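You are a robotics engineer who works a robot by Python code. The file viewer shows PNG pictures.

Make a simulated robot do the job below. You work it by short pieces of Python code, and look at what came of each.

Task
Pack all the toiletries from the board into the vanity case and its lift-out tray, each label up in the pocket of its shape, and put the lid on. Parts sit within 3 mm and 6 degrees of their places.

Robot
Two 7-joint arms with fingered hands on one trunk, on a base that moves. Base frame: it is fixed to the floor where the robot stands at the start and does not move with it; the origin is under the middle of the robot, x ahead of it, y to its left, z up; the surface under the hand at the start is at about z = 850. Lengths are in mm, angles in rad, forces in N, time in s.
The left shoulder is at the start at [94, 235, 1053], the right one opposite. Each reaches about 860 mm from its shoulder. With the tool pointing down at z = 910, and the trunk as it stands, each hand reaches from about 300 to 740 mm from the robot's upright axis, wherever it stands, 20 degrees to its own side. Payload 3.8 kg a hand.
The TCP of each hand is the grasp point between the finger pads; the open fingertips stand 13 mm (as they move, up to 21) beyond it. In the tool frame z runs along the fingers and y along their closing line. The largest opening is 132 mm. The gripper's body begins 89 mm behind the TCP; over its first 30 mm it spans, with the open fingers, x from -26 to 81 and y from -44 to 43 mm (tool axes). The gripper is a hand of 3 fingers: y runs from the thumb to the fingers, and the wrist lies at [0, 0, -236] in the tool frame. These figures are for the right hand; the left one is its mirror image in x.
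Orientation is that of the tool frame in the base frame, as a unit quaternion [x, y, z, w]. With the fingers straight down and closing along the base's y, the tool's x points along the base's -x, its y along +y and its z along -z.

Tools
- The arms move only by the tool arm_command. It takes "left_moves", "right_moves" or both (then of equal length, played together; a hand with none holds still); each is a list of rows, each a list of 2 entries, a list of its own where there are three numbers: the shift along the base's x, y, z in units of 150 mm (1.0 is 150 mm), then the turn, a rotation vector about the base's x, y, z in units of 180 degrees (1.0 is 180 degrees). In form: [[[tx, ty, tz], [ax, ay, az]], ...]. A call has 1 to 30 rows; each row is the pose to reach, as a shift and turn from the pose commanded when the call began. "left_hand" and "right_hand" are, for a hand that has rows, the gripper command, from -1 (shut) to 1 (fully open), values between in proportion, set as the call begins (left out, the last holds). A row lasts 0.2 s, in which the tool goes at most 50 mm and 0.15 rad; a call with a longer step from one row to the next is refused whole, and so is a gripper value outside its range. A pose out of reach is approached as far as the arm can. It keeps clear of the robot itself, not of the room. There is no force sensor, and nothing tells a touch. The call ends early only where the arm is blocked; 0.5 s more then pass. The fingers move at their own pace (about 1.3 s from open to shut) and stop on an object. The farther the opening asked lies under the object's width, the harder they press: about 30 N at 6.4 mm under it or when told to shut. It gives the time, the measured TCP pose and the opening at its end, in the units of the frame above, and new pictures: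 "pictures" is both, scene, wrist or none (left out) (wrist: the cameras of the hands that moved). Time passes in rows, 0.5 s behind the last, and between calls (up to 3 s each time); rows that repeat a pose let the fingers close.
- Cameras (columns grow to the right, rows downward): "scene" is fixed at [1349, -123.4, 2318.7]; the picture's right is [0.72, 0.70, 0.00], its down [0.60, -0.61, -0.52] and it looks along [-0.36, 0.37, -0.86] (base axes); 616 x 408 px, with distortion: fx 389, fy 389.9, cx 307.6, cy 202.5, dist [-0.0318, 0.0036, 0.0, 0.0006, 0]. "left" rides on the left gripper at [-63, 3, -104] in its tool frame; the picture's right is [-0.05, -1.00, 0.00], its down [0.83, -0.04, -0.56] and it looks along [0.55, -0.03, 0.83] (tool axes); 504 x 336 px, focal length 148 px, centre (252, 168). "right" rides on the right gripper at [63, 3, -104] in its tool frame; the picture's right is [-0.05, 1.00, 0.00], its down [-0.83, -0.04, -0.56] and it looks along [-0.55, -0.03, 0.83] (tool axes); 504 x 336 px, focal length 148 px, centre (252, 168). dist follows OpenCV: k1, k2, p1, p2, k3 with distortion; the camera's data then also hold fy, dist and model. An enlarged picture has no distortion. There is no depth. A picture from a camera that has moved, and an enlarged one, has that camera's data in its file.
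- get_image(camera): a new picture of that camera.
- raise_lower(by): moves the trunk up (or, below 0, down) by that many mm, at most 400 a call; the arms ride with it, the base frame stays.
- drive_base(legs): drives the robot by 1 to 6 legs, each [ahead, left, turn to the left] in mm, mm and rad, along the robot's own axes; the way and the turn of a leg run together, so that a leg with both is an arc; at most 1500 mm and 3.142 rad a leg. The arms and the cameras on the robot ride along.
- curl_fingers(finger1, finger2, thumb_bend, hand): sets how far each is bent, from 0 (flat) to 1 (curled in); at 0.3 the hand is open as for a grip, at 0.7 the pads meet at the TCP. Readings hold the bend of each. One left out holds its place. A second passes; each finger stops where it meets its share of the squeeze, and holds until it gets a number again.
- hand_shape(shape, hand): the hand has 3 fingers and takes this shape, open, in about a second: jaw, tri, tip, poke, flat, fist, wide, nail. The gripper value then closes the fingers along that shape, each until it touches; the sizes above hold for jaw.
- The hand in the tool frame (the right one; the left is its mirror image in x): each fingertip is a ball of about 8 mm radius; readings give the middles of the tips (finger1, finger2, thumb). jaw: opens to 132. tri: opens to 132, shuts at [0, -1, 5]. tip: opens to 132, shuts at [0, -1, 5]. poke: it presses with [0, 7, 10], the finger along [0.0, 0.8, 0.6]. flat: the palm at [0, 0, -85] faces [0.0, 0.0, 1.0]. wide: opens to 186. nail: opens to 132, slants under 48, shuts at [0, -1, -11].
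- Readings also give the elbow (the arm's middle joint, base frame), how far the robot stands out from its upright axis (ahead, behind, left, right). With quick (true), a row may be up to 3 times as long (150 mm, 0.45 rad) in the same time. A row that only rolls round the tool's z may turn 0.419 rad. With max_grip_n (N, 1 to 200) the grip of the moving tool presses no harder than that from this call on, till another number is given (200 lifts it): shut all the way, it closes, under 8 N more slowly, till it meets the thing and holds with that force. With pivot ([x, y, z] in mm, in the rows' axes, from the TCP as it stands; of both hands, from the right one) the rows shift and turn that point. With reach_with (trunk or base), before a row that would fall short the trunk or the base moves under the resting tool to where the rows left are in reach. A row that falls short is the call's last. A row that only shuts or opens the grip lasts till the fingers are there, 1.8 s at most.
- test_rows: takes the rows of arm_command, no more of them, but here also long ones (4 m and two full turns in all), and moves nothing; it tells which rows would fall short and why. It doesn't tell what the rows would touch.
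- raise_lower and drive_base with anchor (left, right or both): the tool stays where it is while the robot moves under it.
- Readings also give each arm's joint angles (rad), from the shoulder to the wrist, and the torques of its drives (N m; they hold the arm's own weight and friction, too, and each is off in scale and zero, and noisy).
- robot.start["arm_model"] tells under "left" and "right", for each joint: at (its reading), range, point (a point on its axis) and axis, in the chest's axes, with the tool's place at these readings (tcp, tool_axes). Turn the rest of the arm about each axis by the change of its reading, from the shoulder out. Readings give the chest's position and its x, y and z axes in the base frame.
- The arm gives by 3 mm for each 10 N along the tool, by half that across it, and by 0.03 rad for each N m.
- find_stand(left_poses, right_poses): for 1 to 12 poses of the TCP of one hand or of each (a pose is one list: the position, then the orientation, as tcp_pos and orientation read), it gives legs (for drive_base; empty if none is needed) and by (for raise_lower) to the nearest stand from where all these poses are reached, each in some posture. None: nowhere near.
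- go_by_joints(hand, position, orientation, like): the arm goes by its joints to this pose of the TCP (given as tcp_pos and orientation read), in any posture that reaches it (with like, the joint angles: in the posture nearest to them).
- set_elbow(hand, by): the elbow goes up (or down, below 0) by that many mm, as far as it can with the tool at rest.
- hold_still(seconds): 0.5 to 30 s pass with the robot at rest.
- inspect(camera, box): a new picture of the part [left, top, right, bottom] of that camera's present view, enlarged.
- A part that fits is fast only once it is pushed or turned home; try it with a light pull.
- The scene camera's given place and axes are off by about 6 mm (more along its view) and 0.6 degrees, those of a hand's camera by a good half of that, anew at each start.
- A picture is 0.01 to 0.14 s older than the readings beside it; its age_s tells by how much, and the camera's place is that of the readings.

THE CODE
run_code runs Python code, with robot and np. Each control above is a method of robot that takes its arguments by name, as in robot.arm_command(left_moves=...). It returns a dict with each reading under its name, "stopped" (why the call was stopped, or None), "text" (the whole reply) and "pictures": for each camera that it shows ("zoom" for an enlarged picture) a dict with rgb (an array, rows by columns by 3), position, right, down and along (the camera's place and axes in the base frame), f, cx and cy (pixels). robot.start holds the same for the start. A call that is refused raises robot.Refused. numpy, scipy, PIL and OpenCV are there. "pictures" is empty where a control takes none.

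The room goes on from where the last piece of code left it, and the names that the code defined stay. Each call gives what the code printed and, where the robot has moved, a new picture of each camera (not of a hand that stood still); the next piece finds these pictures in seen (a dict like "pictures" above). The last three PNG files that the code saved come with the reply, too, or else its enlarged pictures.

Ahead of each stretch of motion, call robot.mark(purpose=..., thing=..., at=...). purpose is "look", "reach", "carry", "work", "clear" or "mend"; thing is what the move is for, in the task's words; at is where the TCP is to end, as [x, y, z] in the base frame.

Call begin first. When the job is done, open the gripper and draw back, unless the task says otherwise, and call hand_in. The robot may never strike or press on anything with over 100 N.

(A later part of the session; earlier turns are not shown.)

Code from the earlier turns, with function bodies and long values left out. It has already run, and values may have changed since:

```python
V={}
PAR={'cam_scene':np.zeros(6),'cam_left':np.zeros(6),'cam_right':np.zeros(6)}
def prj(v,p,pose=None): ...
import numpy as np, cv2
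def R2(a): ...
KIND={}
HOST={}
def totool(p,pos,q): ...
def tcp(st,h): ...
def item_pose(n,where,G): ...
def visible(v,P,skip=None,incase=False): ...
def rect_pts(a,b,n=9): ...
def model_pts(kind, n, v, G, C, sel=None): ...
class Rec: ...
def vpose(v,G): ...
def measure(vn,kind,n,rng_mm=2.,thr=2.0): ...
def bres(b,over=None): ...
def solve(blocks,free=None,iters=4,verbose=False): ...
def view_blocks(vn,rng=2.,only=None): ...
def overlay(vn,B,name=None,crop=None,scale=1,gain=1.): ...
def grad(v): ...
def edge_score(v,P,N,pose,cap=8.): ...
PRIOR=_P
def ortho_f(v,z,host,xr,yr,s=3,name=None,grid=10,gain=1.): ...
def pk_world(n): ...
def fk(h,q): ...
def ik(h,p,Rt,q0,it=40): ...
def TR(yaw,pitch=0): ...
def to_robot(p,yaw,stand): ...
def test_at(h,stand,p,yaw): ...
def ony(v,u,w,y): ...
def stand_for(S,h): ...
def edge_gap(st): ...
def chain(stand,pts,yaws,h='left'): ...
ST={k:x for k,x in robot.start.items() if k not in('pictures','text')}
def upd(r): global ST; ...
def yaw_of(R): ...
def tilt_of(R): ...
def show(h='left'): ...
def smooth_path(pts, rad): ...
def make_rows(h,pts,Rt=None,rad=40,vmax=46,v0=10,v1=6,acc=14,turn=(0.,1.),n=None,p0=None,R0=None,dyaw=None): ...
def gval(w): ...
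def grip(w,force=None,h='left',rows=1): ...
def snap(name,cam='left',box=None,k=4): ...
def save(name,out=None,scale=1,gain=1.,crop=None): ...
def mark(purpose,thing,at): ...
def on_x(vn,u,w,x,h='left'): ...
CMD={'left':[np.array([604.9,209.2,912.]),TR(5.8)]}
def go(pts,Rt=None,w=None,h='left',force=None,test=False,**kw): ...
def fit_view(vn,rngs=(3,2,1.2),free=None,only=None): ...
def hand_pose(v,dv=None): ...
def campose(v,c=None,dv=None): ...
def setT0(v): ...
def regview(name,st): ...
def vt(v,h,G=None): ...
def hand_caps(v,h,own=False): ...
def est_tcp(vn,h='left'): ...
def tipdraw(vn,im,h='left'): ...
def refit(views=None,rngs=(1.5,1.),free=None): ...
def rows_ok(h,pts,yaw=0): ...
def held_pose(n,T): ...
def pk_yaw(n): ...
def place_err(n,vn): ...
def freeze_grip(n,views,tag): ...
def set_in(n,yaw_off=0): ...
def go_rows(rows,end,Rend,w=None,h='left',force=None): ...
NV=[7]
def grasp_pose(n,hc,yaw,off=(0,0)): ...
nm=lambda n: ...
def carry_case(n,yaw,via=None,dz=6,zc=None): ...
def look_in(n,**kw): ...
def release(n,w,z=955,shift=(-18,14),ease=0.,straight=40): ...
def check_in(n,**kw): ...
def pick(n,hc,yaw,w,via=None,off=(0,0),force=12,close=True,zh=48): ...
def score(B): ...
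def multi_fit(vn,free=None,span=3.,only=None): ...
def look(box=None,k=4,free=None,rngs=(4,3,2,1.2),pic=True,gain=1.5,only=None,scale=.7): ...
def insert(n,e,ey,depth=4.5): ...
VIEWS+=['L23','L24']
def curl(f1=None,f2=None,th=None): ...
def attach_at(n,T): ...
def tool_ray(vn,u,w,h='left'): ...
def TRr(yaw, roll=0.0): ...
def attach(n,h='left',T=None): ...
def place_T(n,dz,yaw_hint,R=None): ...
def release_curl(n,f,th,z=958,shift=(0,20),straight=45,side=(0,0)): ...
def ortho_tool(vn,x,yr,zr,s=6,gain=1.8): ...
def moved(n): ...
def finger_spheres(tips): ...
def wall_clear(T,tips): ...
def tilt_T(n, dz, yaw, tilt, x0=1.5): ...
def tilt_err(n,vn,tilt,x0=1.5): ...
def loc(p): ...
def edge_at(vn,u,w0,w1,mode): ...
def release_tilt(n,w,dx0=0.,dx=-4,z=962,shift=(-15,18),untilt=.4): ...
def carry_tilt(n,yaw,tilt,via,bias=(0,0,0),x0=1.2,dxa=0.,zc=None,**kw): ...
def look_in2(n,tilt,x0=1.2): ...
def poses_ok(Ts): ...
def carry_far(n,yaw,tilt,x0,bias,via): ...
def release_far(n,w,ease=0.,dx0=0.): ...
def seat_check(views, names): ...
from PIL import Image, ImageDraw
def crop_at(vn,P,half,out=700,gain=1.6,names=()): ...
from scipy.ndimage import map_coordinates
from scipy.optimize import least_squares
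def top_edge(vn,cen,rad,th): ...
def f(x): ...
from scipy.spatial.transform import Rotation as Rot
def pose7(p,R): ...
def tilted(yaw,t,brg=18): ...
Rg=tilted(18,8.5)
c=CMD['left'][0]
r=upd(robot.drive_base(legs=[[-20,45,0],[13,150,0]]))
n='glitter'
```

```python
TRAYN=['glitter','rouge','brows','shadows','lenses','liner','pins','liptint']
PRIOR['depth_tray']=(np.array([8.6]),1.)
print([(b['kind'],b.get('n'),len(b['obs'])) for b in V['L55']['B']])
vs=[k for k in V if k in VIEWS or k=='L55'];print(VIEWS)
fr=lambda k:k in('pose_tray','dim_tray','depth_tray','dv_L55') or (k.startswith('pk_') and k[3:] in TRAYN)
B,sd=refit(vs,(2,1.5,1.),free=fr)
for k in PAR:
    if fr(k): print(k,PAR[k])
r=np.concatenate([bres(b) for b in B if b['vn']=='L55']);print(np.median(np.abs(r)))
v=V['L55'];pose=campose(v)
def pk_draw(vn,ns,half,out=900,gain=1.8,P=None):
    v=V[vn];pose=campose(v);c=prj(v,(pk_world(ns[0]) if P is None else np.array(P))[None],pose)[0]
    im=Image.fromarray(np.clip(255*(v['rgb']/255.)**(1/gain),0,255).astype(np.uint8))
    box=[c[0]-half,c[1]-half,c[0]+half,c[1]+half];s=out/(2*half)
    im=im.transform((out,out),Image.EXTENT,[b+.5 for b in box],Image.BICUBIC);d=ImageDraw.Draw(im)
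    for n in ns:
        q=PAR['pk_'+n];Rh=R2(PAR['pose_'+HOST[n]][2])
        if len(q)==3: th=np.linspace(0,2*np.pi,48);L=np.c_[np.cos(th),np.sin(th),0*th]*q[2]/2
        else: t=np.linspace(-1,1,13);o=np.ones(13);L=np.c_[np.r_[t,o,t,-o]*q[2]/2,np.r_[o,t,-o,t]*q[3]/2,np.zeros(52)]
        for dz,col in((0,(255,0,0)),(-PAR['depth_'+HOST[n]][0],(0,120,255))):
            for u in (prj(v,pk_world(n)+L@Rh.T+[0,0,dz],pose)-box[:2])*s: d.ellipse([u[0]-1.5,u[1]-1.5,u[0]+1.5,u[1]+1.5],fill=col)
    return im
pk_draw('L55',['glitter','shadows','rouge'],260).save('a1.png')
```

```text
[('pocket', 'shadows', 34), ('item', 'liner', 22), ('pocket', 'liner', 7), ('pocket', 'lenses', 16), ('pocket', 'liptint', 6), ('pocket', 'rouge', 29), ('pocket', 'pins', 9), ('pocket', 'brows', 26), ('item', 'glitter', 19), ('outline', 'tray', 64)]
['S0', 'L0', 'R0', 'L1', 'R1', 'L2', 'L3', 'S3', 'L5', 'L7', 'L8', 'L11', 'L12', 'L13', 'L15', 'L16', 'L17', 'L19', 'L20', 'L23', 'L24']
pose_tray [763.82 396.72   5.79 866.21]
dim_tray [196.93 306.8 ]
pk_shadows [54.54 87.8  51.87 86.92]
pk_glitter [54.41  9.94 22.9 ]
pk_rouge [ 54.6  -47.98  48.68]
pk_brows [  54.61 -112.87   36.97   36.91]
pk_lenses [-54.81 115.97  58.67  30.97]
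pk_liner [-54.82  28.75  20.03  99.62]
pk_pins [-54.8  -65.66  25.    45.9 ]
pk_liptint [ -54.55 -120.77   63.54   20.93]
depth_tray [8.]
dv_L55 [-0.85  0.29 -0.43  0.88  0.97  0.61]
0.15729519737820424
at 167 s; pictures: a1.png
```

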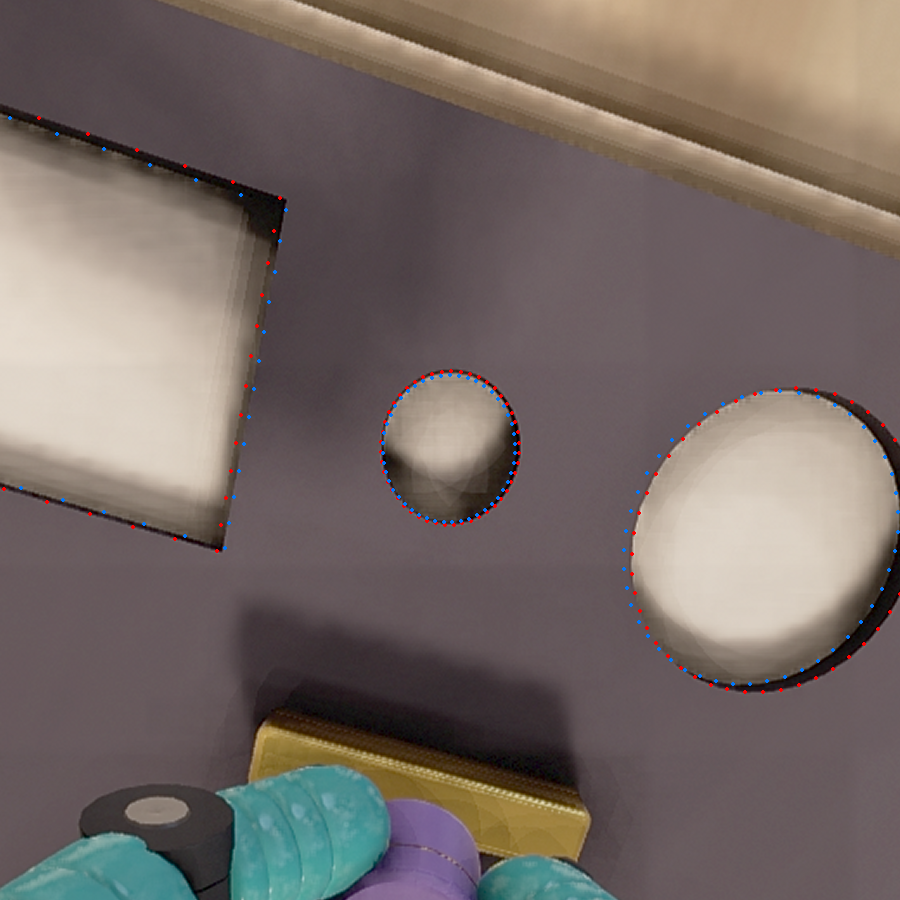

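```python
PAR['pk_shadows']=np.array([54.6,87.45,51.87,87.7]);PAR['pk_glitter'][0]=54.5
for n_ in TRAYN: PRIOR['pk_'+n_]=(PAR['pk_'+n_].copy(),.5)
VIEWS.append('L55')
n='glitter'
for t in (5,6,7,8.5):
    R=tilted(18,t);p,_=place_T(n,-5,18,R=R);p2,_=place_T(n,45,18,R=R);print(t,poses_ok([(p2,R),(p+[3,1,0],R)]))
```

```text
5 left hand would fall short: row 1, 2 (row 1: the arm is stretched; short by 14.0 mm and 0.017 rad; no clear posture reaches the last pose from here; it does with the base 100.0 mm ahead and 0.0 to the
6 left hand would fall short: row 1, 2 (row 1: the arm is stretched; short by 11.0 mm and 0.0 rad; no clear posture reaches the last pose from here; it does with the base 100.0 mm ahead and 0.0 to the l
7 left hand would fall short: row 1, 2 (row 1: the arm is stretched; short by 7.0 mm and 0.0 rad; the last pose is in reach with the trunk moved by -50.0 mm; with reach_with the robot looks for a place 
8.5 ok
at 167 s; pictures: scene
```

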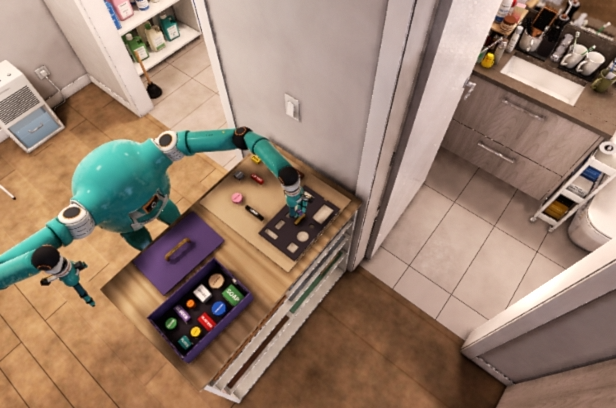

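```python
n='glitter';R=tilted(18,10);p,_=place_T(n,7,18,R=R);p=p+[1.2,-0.8,0.5]
mark('carry',nm(n),p-[0,0,11])
go([[p[0]-8,p[1]-3,p[2]+38],p],R,rad=25,turn=(0,.6),v0=12)
vn=look();e,ey=place_err(n,vn)
```

```text
left t 168.7 tcp [817.4 411.7 896.6] yaw 18.10 tilt [ 3.46 -9.32] w 10.9 tips [[-12.2, 12.2, 5.2], [12.7, 15.9, 4.5], [0.0, -15.4, 4.4]] bend [0.67, 0.66, 0.67] q [ 2.05  0.96 -1.32  0.56 -1.57  1.52 -1.28] elbow [484.9, 358.6, 1095.5]
  rows 5 read-cmd [ 0.48  3.18 -0.98]
L56 pts 160 med 0.14 true [815.72 409.79 897.54] true-cmd [-1.2   1.28 -0.04] yaw 18.07 tilt [ 3.54 -9.42]
  glitter: item - pocket [-0.1   0.7   7.51] yaw 0.00 tilt [-9.43 -3.37] grip [ 2.1   2.31 23.83 -0.16 -0.01 -0.  ] | true-cmd [-1.2   1.28 -0.04] 0.07
at 169 s; pictures: scene, left, o1.png
```

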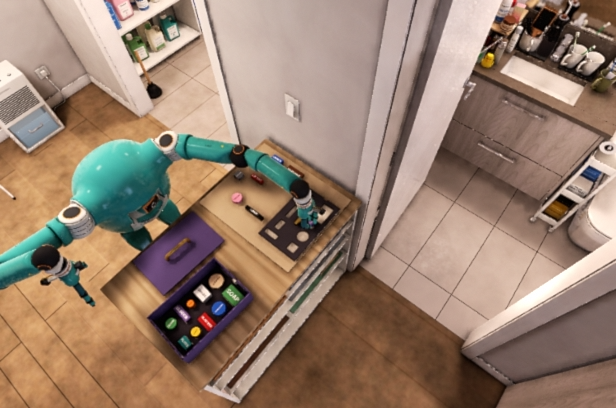

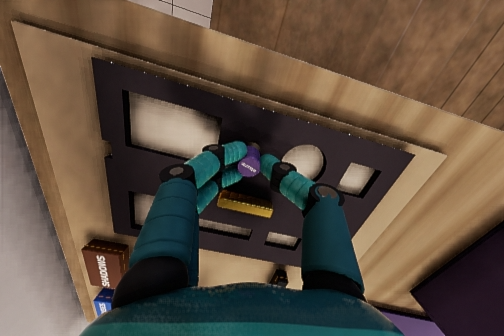

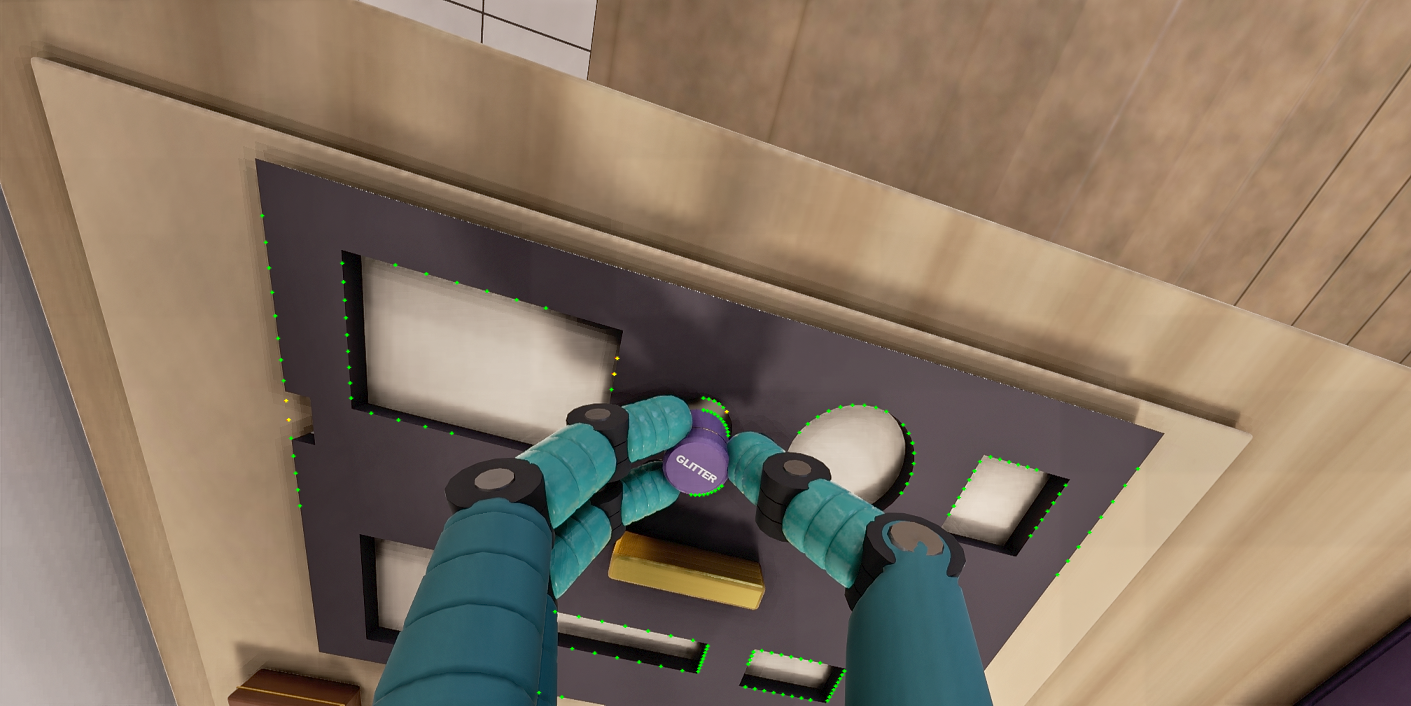

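```python
insert('glitter',e-[0.3,0.1,0],0,depth=4.2);e2,_=look_in('glitter')
```

```text
left t 170.4 tcp [818.6 409.4 886.6] yaw 18.09 tilt [ 3.57 -9.3 ] w 11.7 tips [[-12.2, 12.2, 5.2], [11.7, 14.9, 3.8], [-0.5, -13.6, 3.0]] bend [0.67, 0.66, 0.67] q [ 2.03  0.97 -1.32  0.59 -1.57  1.5  -1.27] elbow [484.8, 359.6, 1088.8]
  rows 4 read-cmd [1.28 1.48 0.73]
  glitter: item - pocket [ 0.01 -0.2  -3.62] yaw 0.00 tilt [-9.49 -3.42] grip [ 2.1   2.35 23.83 -0.21 -0.   -0.  ] | true-cmd [-1.5   0.9   0.53] 0.08
at 170 s; pictures: scene, left, o1.png
```

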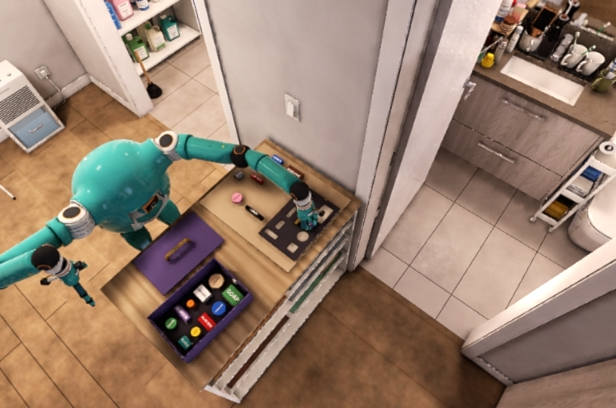

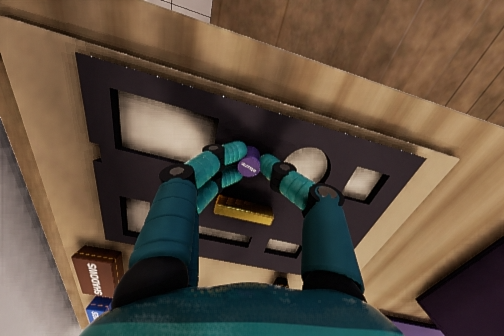

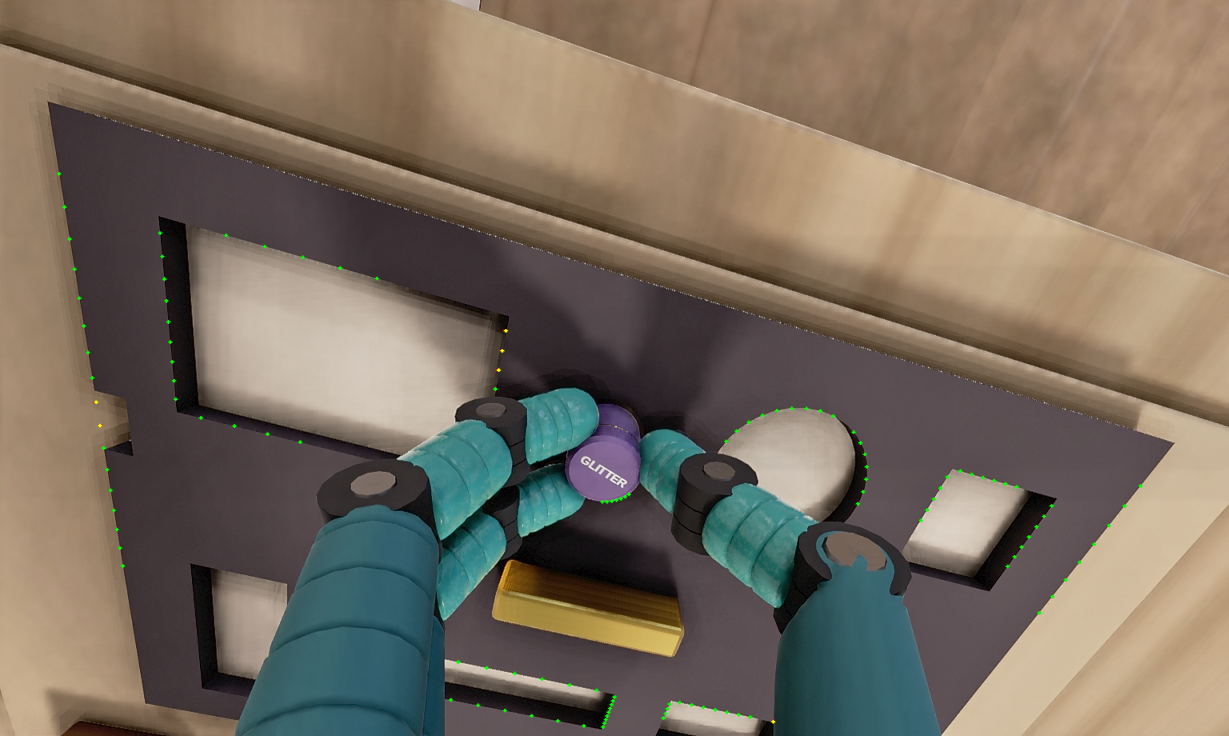

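```python
S_=finger_spheres(ST['left_fingertips']);print(np.round(S_[S_[:,1]<0],1))
# tab geometry from two views
save('L56','a1',scale=1,gain=1.5,crop=None)
```

```text
[[ -0.5 -13.6   5.    8.5]
 [ -0.5 -14.6   3.6   8.5]
 [ -0.5 -15.6   2.2   8.5]
 [ -0.5 -16.7   0.7   8.5]
 [ -0.5 -17.7  -0.7   8.5]
 [ -0.5 -18.7  -2.1   8.5]
 [ -0.5 -19.7  -3.5   8.5]
 [ -0.5 -20.8  -5.    8.4]
 [ -0.5 -21.8  -6.4   8.4]
 [ -0.5 -22.8  -7.8   8.4]
 [ -0.5 -23.8  -9.2   8.4]
 [ -0.5 -24.8 -10.7   8.4]
 [ -0.5 -25.9 -12.1   8.4]
 [ -0.5 -26.9 -13.5   8.4]
 [ -0.5 -26.9 -13.5   8.4]
 [ -0.5 -28.7 -15.8   8.5]
 [ -0.5 -30.4 -18.    8.6]
 [ -0.5 -32.2 -20.3   8.7]
 [ -0.5 -34.  -22.6   8.8]
 [ -0.5 -35.7 -24.8   8.9]
 [ -0.5 -37.5 -27.1   9. ]
 [ -0.5 -39.3 -29.4   9.2]
 [ -0.5 -41.  -31.7   9.3]
 [ -0.5 -42.8 -33.9   9.4]
 [ -0.5 -44.6 -36.2   9.5]
 [ -0.5 -46.3 -38.5   9.6]
 [ -0.5 -48.1 -40.7   9.7]
 [ -0.5 -49.9 -43.    9.8]
 [ -0.5 -49.9 -43.    9.8]
 [ -0.5 -48.7 -46.5  10. ]
 [ -0.5 -47.4 -50.1  10.1]
 [ -0.5 -46.2 -53.6  10.3]
 [ -0.5 -45.  -57.2  10.5]
 [ -0.5 -43.8 -60.7  10.6]
 [ -0.5 -42.5 -64.2  10.8]
 [ -0.5 -41.3 -67.8  11. ]
 [ -0.5 -40.1 -71.3  11.2]
 [ -0.5 -38.9 -74.8  11.3]
 [ -0.5 -37.7 -78.4  11.5]
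 [ -0.5 -36.4 -81.9  11.7]
 [ -0.5 -35.2 -85.5  11.8]
 [ -0.5 -34.  -89.   12. ]]
at 170 s; pictures: none, as the robot has not moved
```

```python
def rel(n,w,dx0=0.,ease=0.,to=(-24,-8,52),untilt=0.,hold=2,rise=30):
    c,R=CMD['left'];ex=R2(PAR['pose_tray'][2])[:,0];d0=ex*dx0+[0,0,ease];c1=c+d0;up=c+np.array(to,float);mark('clear',nm(n),up)
    R1=Rot.from_rotvec(untilt*Rot.from_matrix(TR(yaw_of(R))@R.T).as_rotvec()).as_matrix()@R
    rr=make_rows('left',[c1-R[:,2]*rise,up],R1,p0=c1,R0=R,rad=14,v0=6,v1=16,turn=(.55,1))
    rows=[[list(d0/150),[0,0,0]]]*hold+[[list(np.array(r[0])+d0/150),r[1]] for r in rr]
    t=robot.test_rows(left_moves=rows)['text'].split('\n')[0];assert 'every row' in t,t
    go_rows(rows,up,R1,w=w);set_in(n)
def reach_ok(n,hc,yaw,via,zh=48):
    p,R=grasp_pose(n,hc,yaw);rows=make_rows('left',via+[p+[0,0,zh],p],R,p0=CMD['left'][0],R0=CMD['left'][1],rad=[80]*len(via)+[32],turn=(.03,.8),v0=16)
    t=robot.test_rows(left_moves=rows)['text'].split('\n')[0];print(t);return 'every row' in t
rel('glitter',36)
vn=check_in('glitter')
for t in (5,6,7,8):
    R=tilted(14,t,14);print('rouge',t,poses_ok([(pk_world('rouge')+[0,0,50]-R[:,2]*21,R),(pk_world('rouge')+[3,0,-3]-R[:,2]*21,R)])[:90])
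for t in (3,4,5,6,7):
    R=tilted(6,t,6);print('brows',t,poses_ok([(pk_world('brows')+[0,0,50]-R[:,2]*21,R),(pk_world('brows')+[3,0,-3]-R[:,2]*21,R)])[:90])
for t in (12,14,15,16,17):
    R=tilted(6,t,6);print('shadows',t,poses_ok([(pk_world('shadows')+[0,0,50]-R[:,2]*21,R),(pk_world('shadows')+[3,0,3]-R[:,2]*21,R)])[:90])
```

```text
left t 173.5 tcp [793.7 402.6 937.3] yaw 18.10 tilt [ 3.46 -9.32] w 37.0 tips [[-12.0, 25.7, 4.5], [12.2, 26.1, 4.7], [0.0, -27.5, 3.8]] bend [0.59, 0.59, 0.59] q [ 2.09  1.09 -1.31  0.81 -1.57  1.59 -1.16] elbow [462.8, 388.6, 1115.0]
  rows 6 read-cmd [ 0.38  2.68 -0.57]
L58 pts 267 med 0.18 true [792.94 400.94 936.45] true-cmd [-0.38  1.02 -1.42] yaw 18.05 tilt [ 3.55 -9.4 ]
   glitter in pocket offset [-1.1  -0.89] yaw -0.0003103712335590647 resid [0.22]
rouge 5 left hand would fall short: row 1, 2 (row 1: the arm is stretched; short by 6.0 mm and 0.0
rouge 6 ok
rouge 7 ok
rouge 8 ok
brows 3 left hand would fall short: row 1, 2 (row 1: the arm is stretched; short by 17.0 mm and 0.
brows 4 left hand would fall short: row 1 (row 1: the arm is stretched; short by 9.0 mm and 0.017 
brows 5 ok
brows 6 ok
brows 7 ok
shadows 12 left hand would fall short: row 1, 2 (row 1: the arm is stretched; short by 15.0 mm and 0.
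shadows 14 ok
shadows 15 ok
shadows 16 ok
shadows 17 ok
at 174 s; pictures: scene, left, o1.png
```

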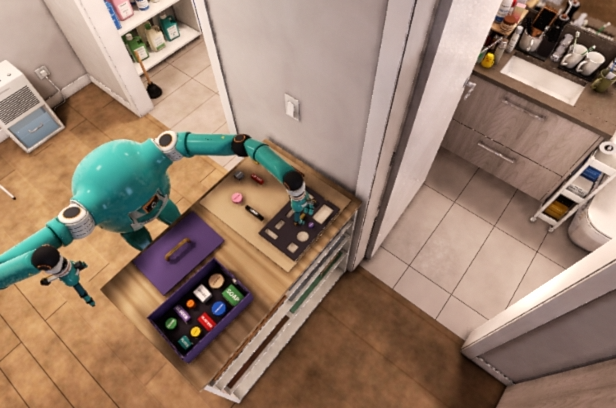

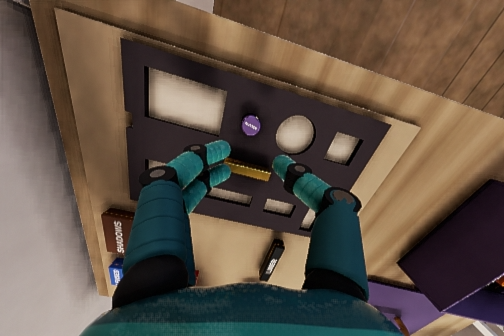

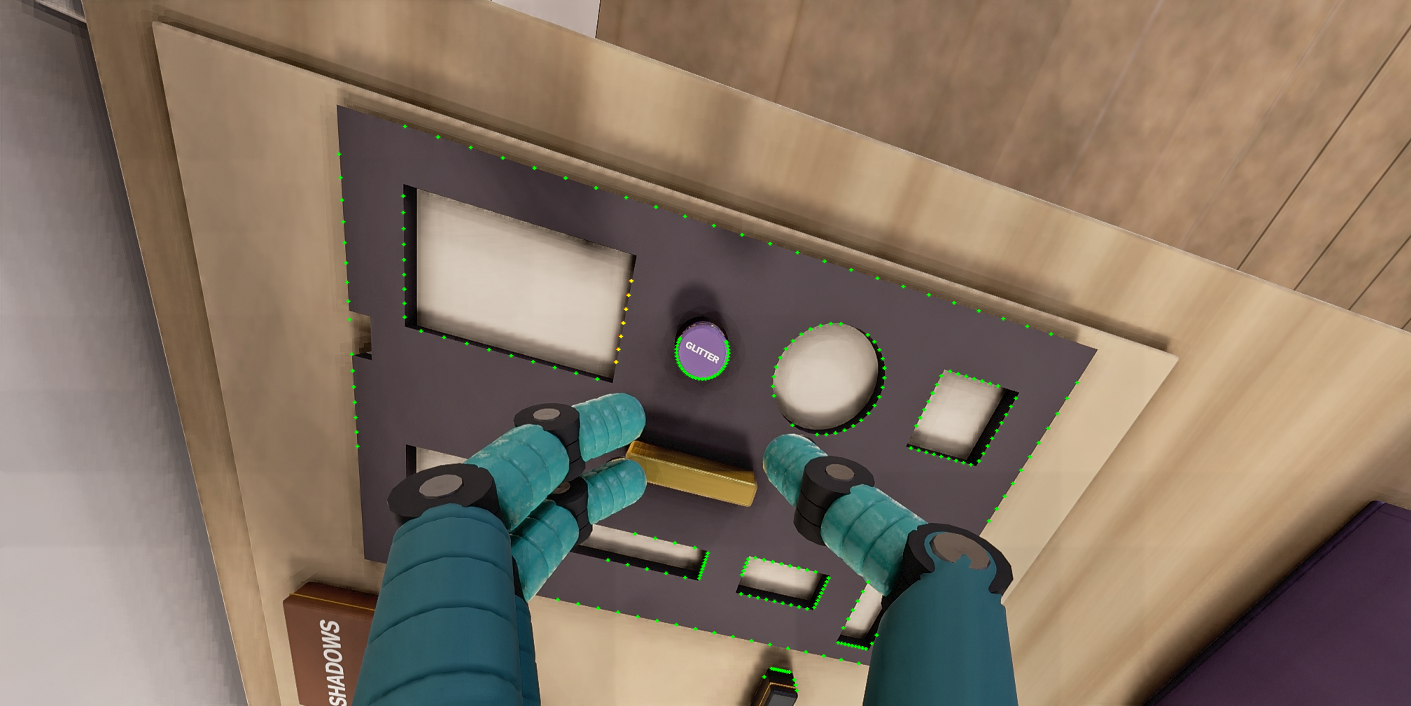

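```python
PB=np.array([-1.3,-0.2,0.3])
assert reach_ok('rouge',15.7,6,[],zh=52)
pick('rouge',15.7,6,70,via=[],force=13,zh=52)
```

```text
every row is in reach
left t 176.1 tcp [486.9 283.  874.8] yaw 6.31 tilt [0.34 0.13] w 69.4 tips [[-12.7, 41.7, 4.3], [11.7, 41.9, 5.0], [0.5, -44.2, 4.6]] bend [0.49, 0.49, 0.49] q [ 1.86  1.74 -1.2   2.32 -1.34  1.5  -0.52] elbow [289.1, 505.1, 1128.7]
  rows 11 read-cmd [-0.59  1.25 -0.71]
left t 177.9 tcp [487. 283. 875.] yaw 6.31 tilt [0.34 0.13] w 39.6 tips [[-12.3, 28.8, 5.6], [12.8, 26.9, 5.6], [-0.3, -28.0, 3.8]] bend [0.57, 0.58, 0.58] q [ 1.86  1.74 -1.2   2.32 -1.34  1.49 -0.52] elbow [289.1, 505.1, 1128.7]
attach rouge [-1.67  1.79 20.19  0.    0.    0.  ]
L59 pts 137 med 0.26 true [488.8  283.   874.65] true-cmd [ 1.3   1.26 -0.85] yaw 6.46 tilt [0.31 0.09]
  grip [-0.07  1.59 19.57 -0.7   0.56  0.  ]
at 178 s; pictures: scene, left, o1.png
```

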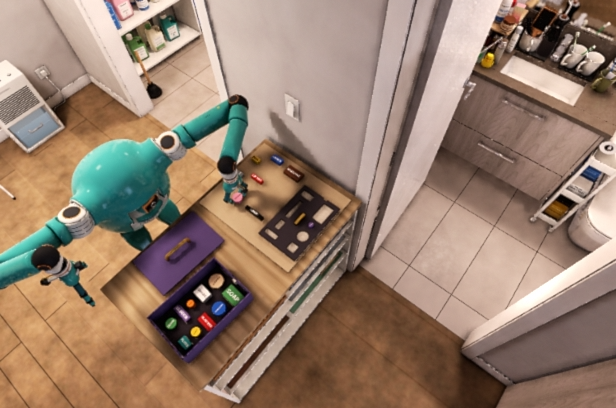

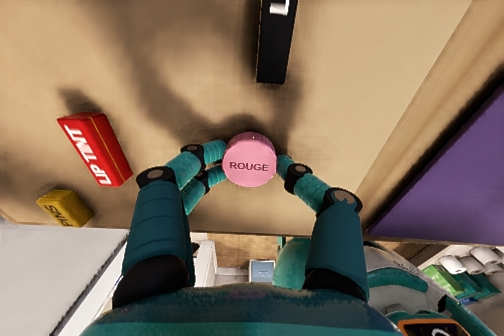

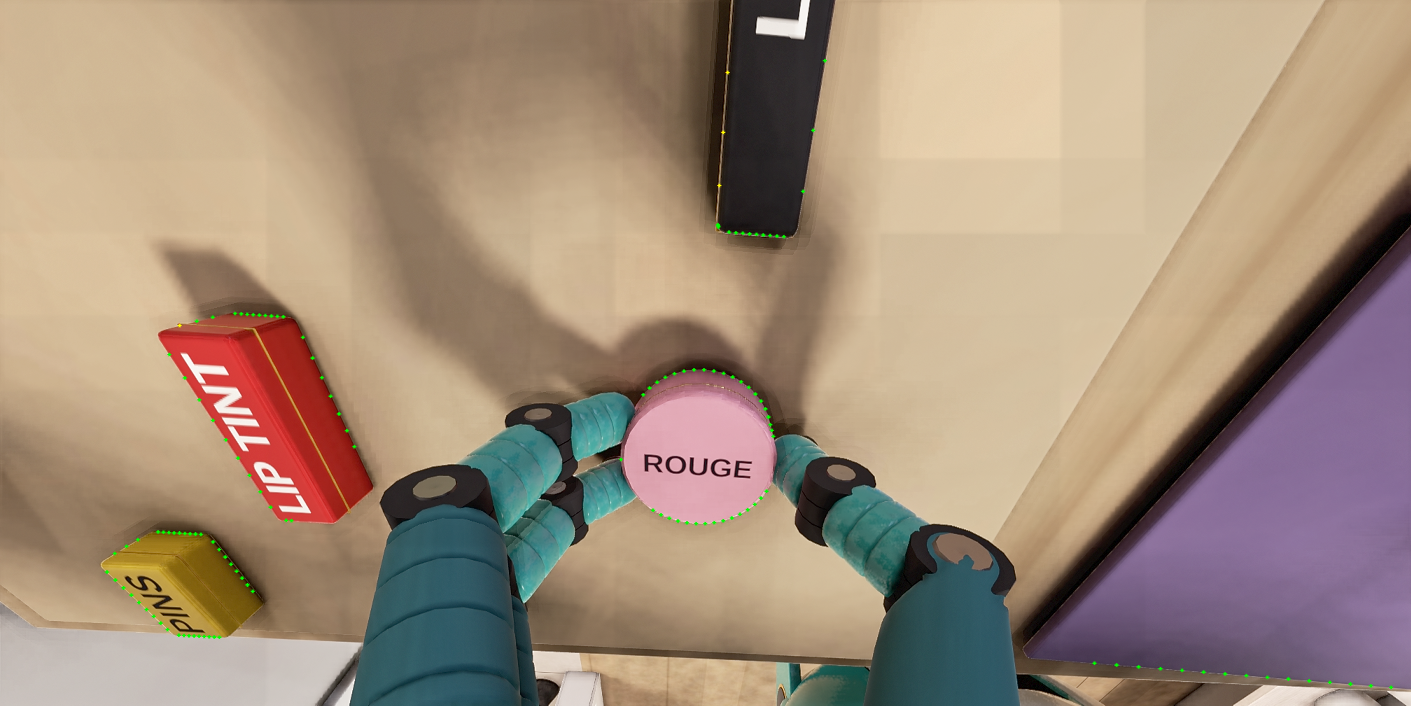

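```python
def carry_tray(n,yaw,tilt,bias,x0=1.3,zc=928,dz=6,turn=(.12,.8),app=14,mid=[]):
    p,R=(tilt_T(n,dz,yaw,tilt,x0) if tilt else place_T(n,dz,yaw,R=TR(yaw)));p=p+bias;c=CMD['left'][0]
    freeze_grip(n,[k for k in V if V[k]['where'].get(n)=='left' and 'grip_'+n not in V[k].get('alias',{})],'p');PRIOR['grip_'+n]=(PAR['grip_'+n].copy(),[1.5,1.5,.8,2,2,2 if KIND[n]=='box' else .01])
    u=(p-c)*[1,1,0];u/=np.linalg.norm(u);a=p-u*app;a[2]=zc+4
    pts=[np.array([c[0],c[1],zc+4])]+mid+[a,p];kw=dict(rad=[36]+[80]*len(mid)+[30],turn=turn)
    rows=make_rows('left',pts,R,p0=c,R0=CMD['left'][1],**kw);t=robot.test_rows(left_moves=rows)['text'].split('\n')[0];print(t)
    assert 'every row' in t
    mark('carry',nm(n),p-[0,0,dz+4]);go(pts,R,**kw)
def tray_clear(T,tips):
    S=finger_spheres(tips);W_=S[:,:3]@T[1].T+T[0];return round(float((W_[:,2]-S[:,3]).min()-PAR['pose_tray'][3]),1)
carry_tray('rouge',6,7,np.array([1.2,-1.0,0.3]))
vn=look();e,ey=tilt_err('rouge',vn,7,1.3);print('finger over tray',tray_clear(est_tcp(vn),ST['left_fingertips']))
```

```text
every row is in reach
left t 180.7 tcp [822.7 353.7 892.8] yaw 6.30 tilt [ 1.05 -6.6 ] w 39.0 tips [[-12.3, 28.8, 5.6], [12.3, 26.4, 5.0], [-0.3, -28.0, 3.8]] bend [0.57, 0.58, 0.58] q [ 2.07  0.86 -1.3   0.51 -1.57  1.57 -1.44] elbow [499.0, 327.8, 1093.2]
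  rows 12 read-cmd [ 0.72  2.03 -1.97]
L60 pts 185 med 0.21 true [821.56 352.36 893.97] true-cmd [-0.42  0.69 -0.79] yaw 6.16 tilt [ 1.2  -6.67]
  rouge low edge - aim [ 1.09 -0.2   6.38] yaw 0.00 tilt [-5.79 -0.16] grip [-0.57  1.51 19.25 -0.94  0.97  0.  ] {'far': 16.8, 'near': 134.0, 'left': -374.2, 'right': 563.0}
finger over tray 11.1
at 181 s; pictures: scene, left, o1.png
```

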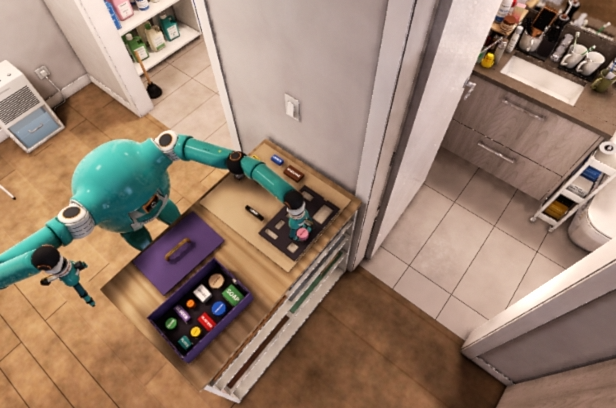

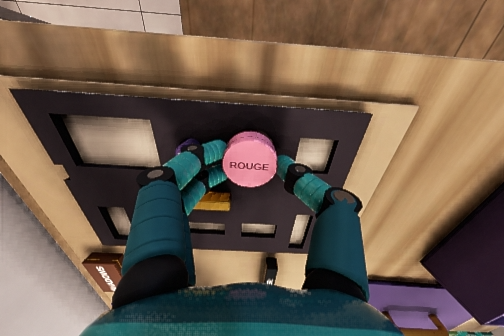

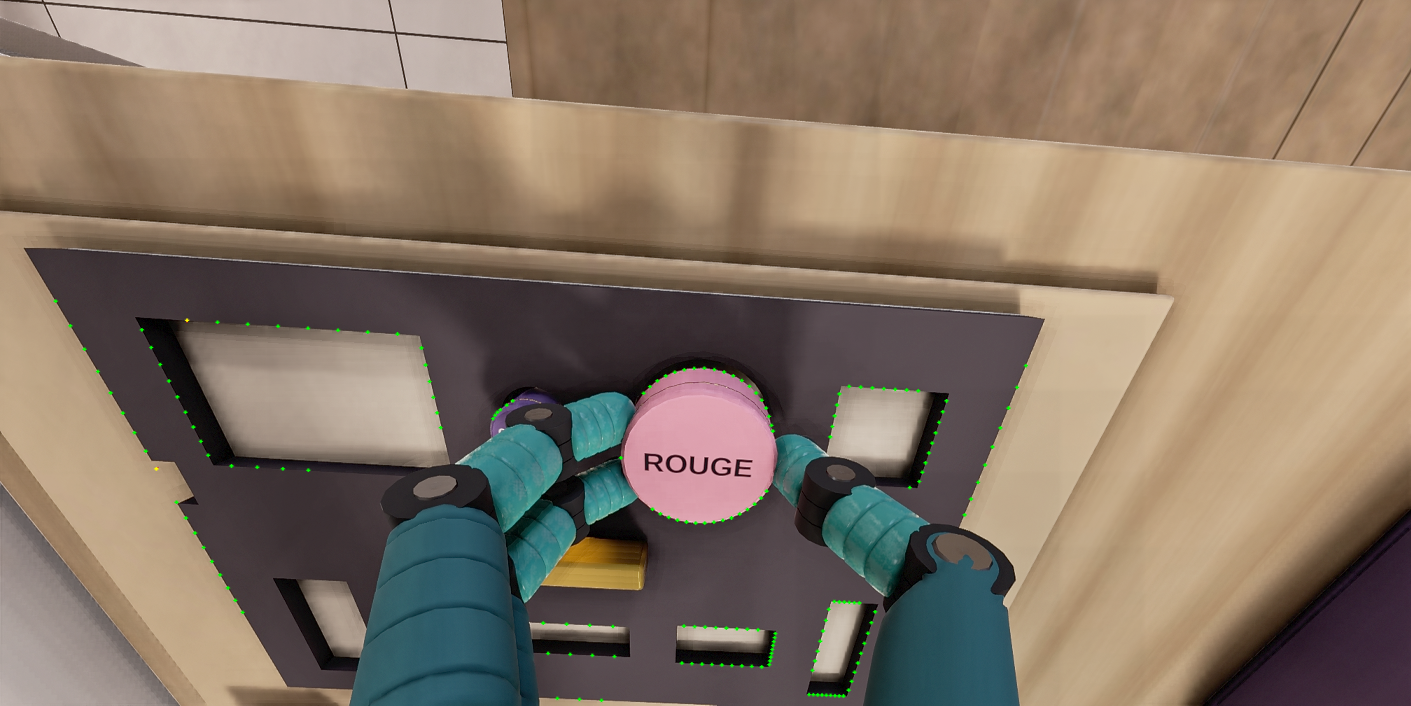

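```python
insert('rouge',e-[0.2,0,0],0,depth=3.6);e2,_=look_in2('rouge',7,1.3);print('finger over tray',tray_clear(est_tcp('L%d'%NV[0]),ST['left_fingertips']))
```

```text
left t 181.8 tcp [821.7 354.  886.6] yaw 6.17 tilt [ 1.16 -6.6 ] w 39.0 tips [[-12.3, 28.8, 5.6], [12.3, 26.4, 5.0], [-0.3, -28.0, 3.8]] bend [0.57, 0.59, 0.58] q [ 2.05  0.88 -1.3   0.56 -1.57  1.55 -1.41] elbow [498.6, 332.9, 1087.0]
  rows 4 read-cmd [0.61 2.13 1.81]
true-cmd [-1.    0.91  0.96]
  rouge low edge - aim [-0.34  0.11 -1.72] yaw 0.00 tilt [-5.74 -0.27] grip [-0.57  1.37 19.15 -0.9   1.14  0.  ] {'far': 18.2, 'near': 131.1, 'left': -378.0, 'right': 563.3}
finger over tray 2.9
at 182 s; pictures: scene, left, o1.png
```

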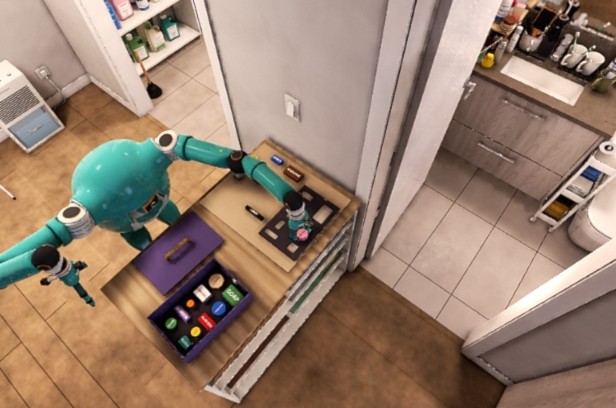

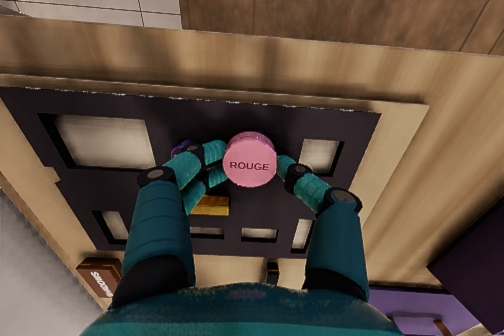

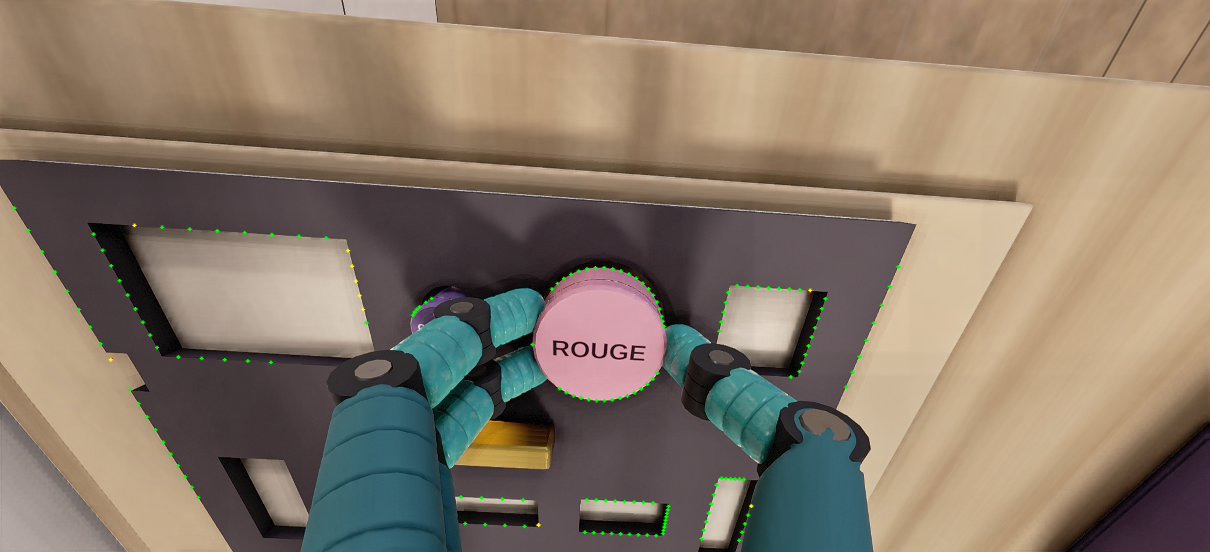

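```python
rel('rouge',56,dx0=0.2,ease=0.6,to=(-26,-6,52),hold=3)
vn=check_in('rouge');seat_check([vn],['rouge','glitter'])
```

```text
left t 184.5 tcp [796.3 347.2 935.7] yaw 6.19 tilt [ 0.96 -7.07] w 56.0 tips [[-11.6, 36.4, 4.5], [12.5, 36.5, 5.5], [0.6, -36.8, 4.3]] bend [0.53, 0.53, 0.53] q [ 2.1   1.02 -1.28  0.82 -1.55  1.64 -1.27] elbow [474.0, 370.2, 1116.0]
  rows 7 read-cmd [ 1.21  1.33 -1.09]
L62 pts 282 med 0.43 true [794.52 345.4  935.81] true-cmd [-0.58 -0.48 -0.98] yaw 6.16 tilt [ 1.12 -7.06]
   rouge in pocket offset [ 0.19 -0.91] yaw -0.0016343794897629225 resid [0.57]
rouge      pts  43 offset [ 0.4  -0.92] dz 1.19 tilt [ 0.01 -0.04] res 0.13
glitter    pts  30 offset [-0.61 -1.42] dz 2.01 tilt [ 0.09 -0.2 ] res 0.07
at 185 s; pictures: scene, left, o1.png
```

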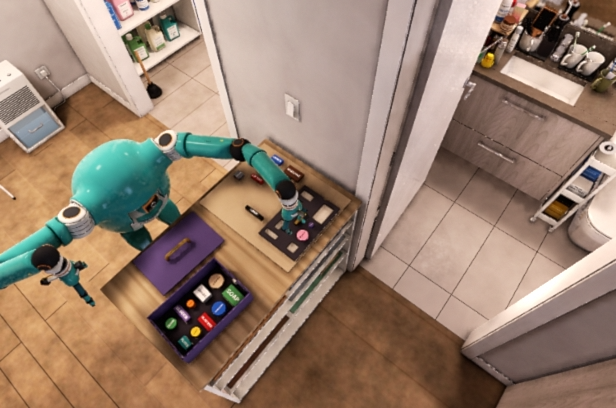

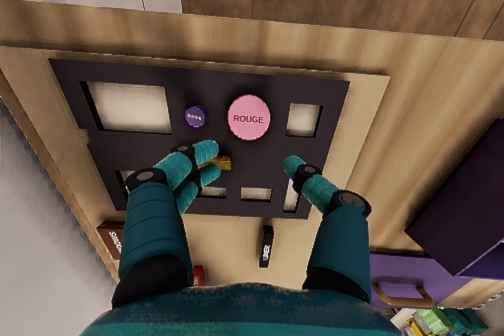

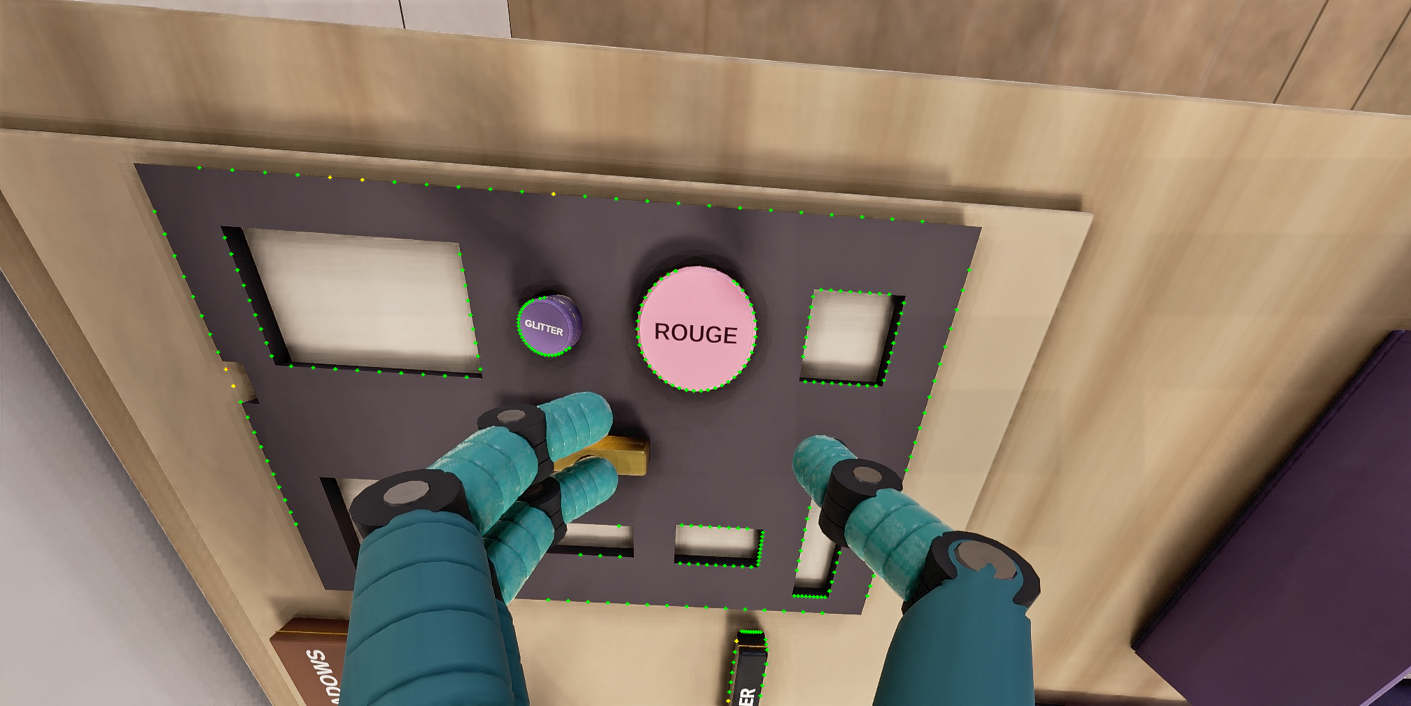

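```python
def tl(P): 
    h=PAR['pose_tray'];return np.asarray(P,float)@R2(h[2]).T+[h[0],h[1],h[3]]
def prof(vn,P0,P1,N=161,ch=None):
    v=V[vn];t=np.linspace(0,1,N)[:,None];q=prj(v,P0+(P1-P0)*t,campose(v));g=v['rgb'].astype(float).mean(2)
    return map_coordinates(g,[q[:,1],q[:,0]],order=1)
for vn in ['L55','L56','L57','L58','L60','L62']:
    out=[]
    for n_,sg in (('shadows',1),('brows',-1)):
        q=PAR['pk_'+n_];pr=np.mean([prof(vn,tl([q[0]+dx,q[1]+sg*q[3]/2,3]),tl([q[0]+dx,q[1]+sg*q[3]/2,-13])) for dx in (-8,-4,0,4,8)],0)
        d=np.gradient(pr);z=np.linspace(3,-13,161);out+=[round(z[np.argmin(d[:60])],2),round(z[60+np.argmax(d[60:])],2)]
    print(vn,out)
for b in V['L62']['B']: print(b['kind'],b.get('n'),np.round(np.mean(bres(b)),2),np.round(np.median(np.abs(bres(b))),2))
```

```text
L55 [np.float64(-0.1), np.float64(-8.0), np.float64(0.1), np.float64(-7.8)]
L56 [np.float64(0.1), np.float64(-7.9), np.float64(0.1), np.float64(-11.1)]
L57 [np.float64(0.0), np.float64(-7.9), np.float64(0.0), np.float64(-7.9)]
L58 [np.float64(-0.1), np.float64(-8.1), np.float64(0.1), np.float64(-7.8)]
L60 [np.float64(0.0), np.float64(-7.9), np.float64(0.1), np.float64(-7.8)]
L62 [np.float64(-0.1), np.float64(-8.0), np.float64(0.0), np.float64(-8.0)]
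pocket shadows -0.27 0.3
item liner 0.04 0.39
pocket liner -0.2 0.2
pocket liptint -0.31 0.56
item rouge -0.59 0.57
pocket pins -0.15 0.13
pocket brows 0.07 0.11
item glitter -0.67 0.62
outline tray 0.09 0.51
at 185 s; pictures: none, as the robot has not moved
```

```python
def gold_mask(vn):
    a=V[vn]['rgb'].astype(float);a=cv2.GaussianBlur(a,(0,0),.8);R_,G_,B_=a[...,0],a[...,1],a[...,2]
    return (G_-B_)/(G_+B_+8), (G_-R_)/(G_+R_+8)
def tab_fit(views,x0):
    x=np.array(x0,float)
    for it,rng in enumerate((14,8,5,3,3)):
        obs=[]
        for vn in views:
            v=V[vn];pose=campose(v);gm,tm=gold_mask(vn)
            def sil(x,pose=pose):
                c=np.array([[sx*x[2]/2+x[0],sy*x[3]/2+x[1],z] for sx in(-1,1) for sy in(-1,1) for z in(0,x[4])]);return prj(v,tl(c),pose)
            uv=sil(x);hull=cv2.convexHull(uv.astype(np.float32),returnPoints=False)[:,0];cen=uv.mean(0)
            for i,j in zip(hull,np.roll(hull,-1)):
                d=uv[j]-uv[i];L=np.linalg.norm(d);nn=np.array([d[1],-d[0]])/L
                if nn@(uv[i]-cen)<0: nn=-nn
                for t in np.linspace(.2,.8,max(2,int(L/15))):
                    p=uv[i]+d*t;s=np.arange(-rng-2,rng+2.01,.5);q=p+s[:,None]*nn
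                    pr=map_coordinates(gm,[q[:,1],q[:,0]],order=1);tt=map_coordinates(tm,[q[:,1],q[:,0]],order=1)
                    if tt.max()>.06 or pr[:3].mean()<.15 or pr[-3:].mean()>.03: continue
                    k=np.argmin(np.gradient(pr));obs.append((v,pose,i,j,q[k],nn))
        def f(x):
            c=tl(np.array([[sx*x[2]/2+x[0],sy*x[3]/2+x[1],z] for sx in(-1,1) for sy in(-1,1) for z in(0,x[4])]));r=[]
            for v,pose,i,j,q,nn in obs:
                uv=prj(v,c[[i,j]],pose);d=uv[1]-uv[0];n2=np.array([d[1],-d[0]])/np.linalg.norm(d);r.append((q-uv[0])@n2)
            return np.array(r)
        s=least_squares(f,x,loss='soft_l1');x=s.x;print(len(obs),x,np.median(np.abs(s.fun)))
    return x
TAB=tab_fit(['L55','L56','L57','L58','L60','L62'],[0,0,13,60,22])
def tab_draw(vn,x,half=170,out=600):
    v=V[vn];pose=campose(v);c=prj(v,tl([[0,0,10]]),pose)[0]
    im=Image.fromarray(np.clip(255*(v['rgb']/255.)**(1/1.6),0,255).astype(np.uint8));box=[c[0]-half,c[1]-half,c[0]+half,c[1]+half];s=out/(2*half)
    im=im.transform((out,out),Image.EXTENT,[b+.5 for b in box],Image.BICUBIC);d=ImageDraw.Draw(im)
    C_=np.array([[sx*x[2]/2+x[0],sy*x[3]/2+x[1],z] for sx in(-1,1) for sy in(-1,1) for z in(0,x[4])]);uv=(prj(v,tl(C_),pose)-box[:2])*s
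    for i in range(8):
        for j in range(i):
            if bin(i^j).count('1')==1: d.line([*uv[i],*uv[j]],fill=(255,0,0))
    return im
W=Image.new('RGB',(1200,600))
for i,vn in enumerate(['L57','L58']): W.paste(tab_draw(vn,TAB),(600*i,0))
W.save('a1.png')
```

```text
137 [-0.95  0.16 10.94 59.11 17.08] 0.5943529049830876
141 [-1.08  0.21 10.89 59.68 17.  ] 0.561694749680314
139 [-1.07  0.27 11.31 59.59 16.75] 0.51349442070637
140 [-1.    0.24 11.26 59.52 16.85] 0.502824283251547
139 [-0.94  0.25 11.14 59.49 16.98] 0.5170976796903785
at 185 s; pictures: a1.png
```

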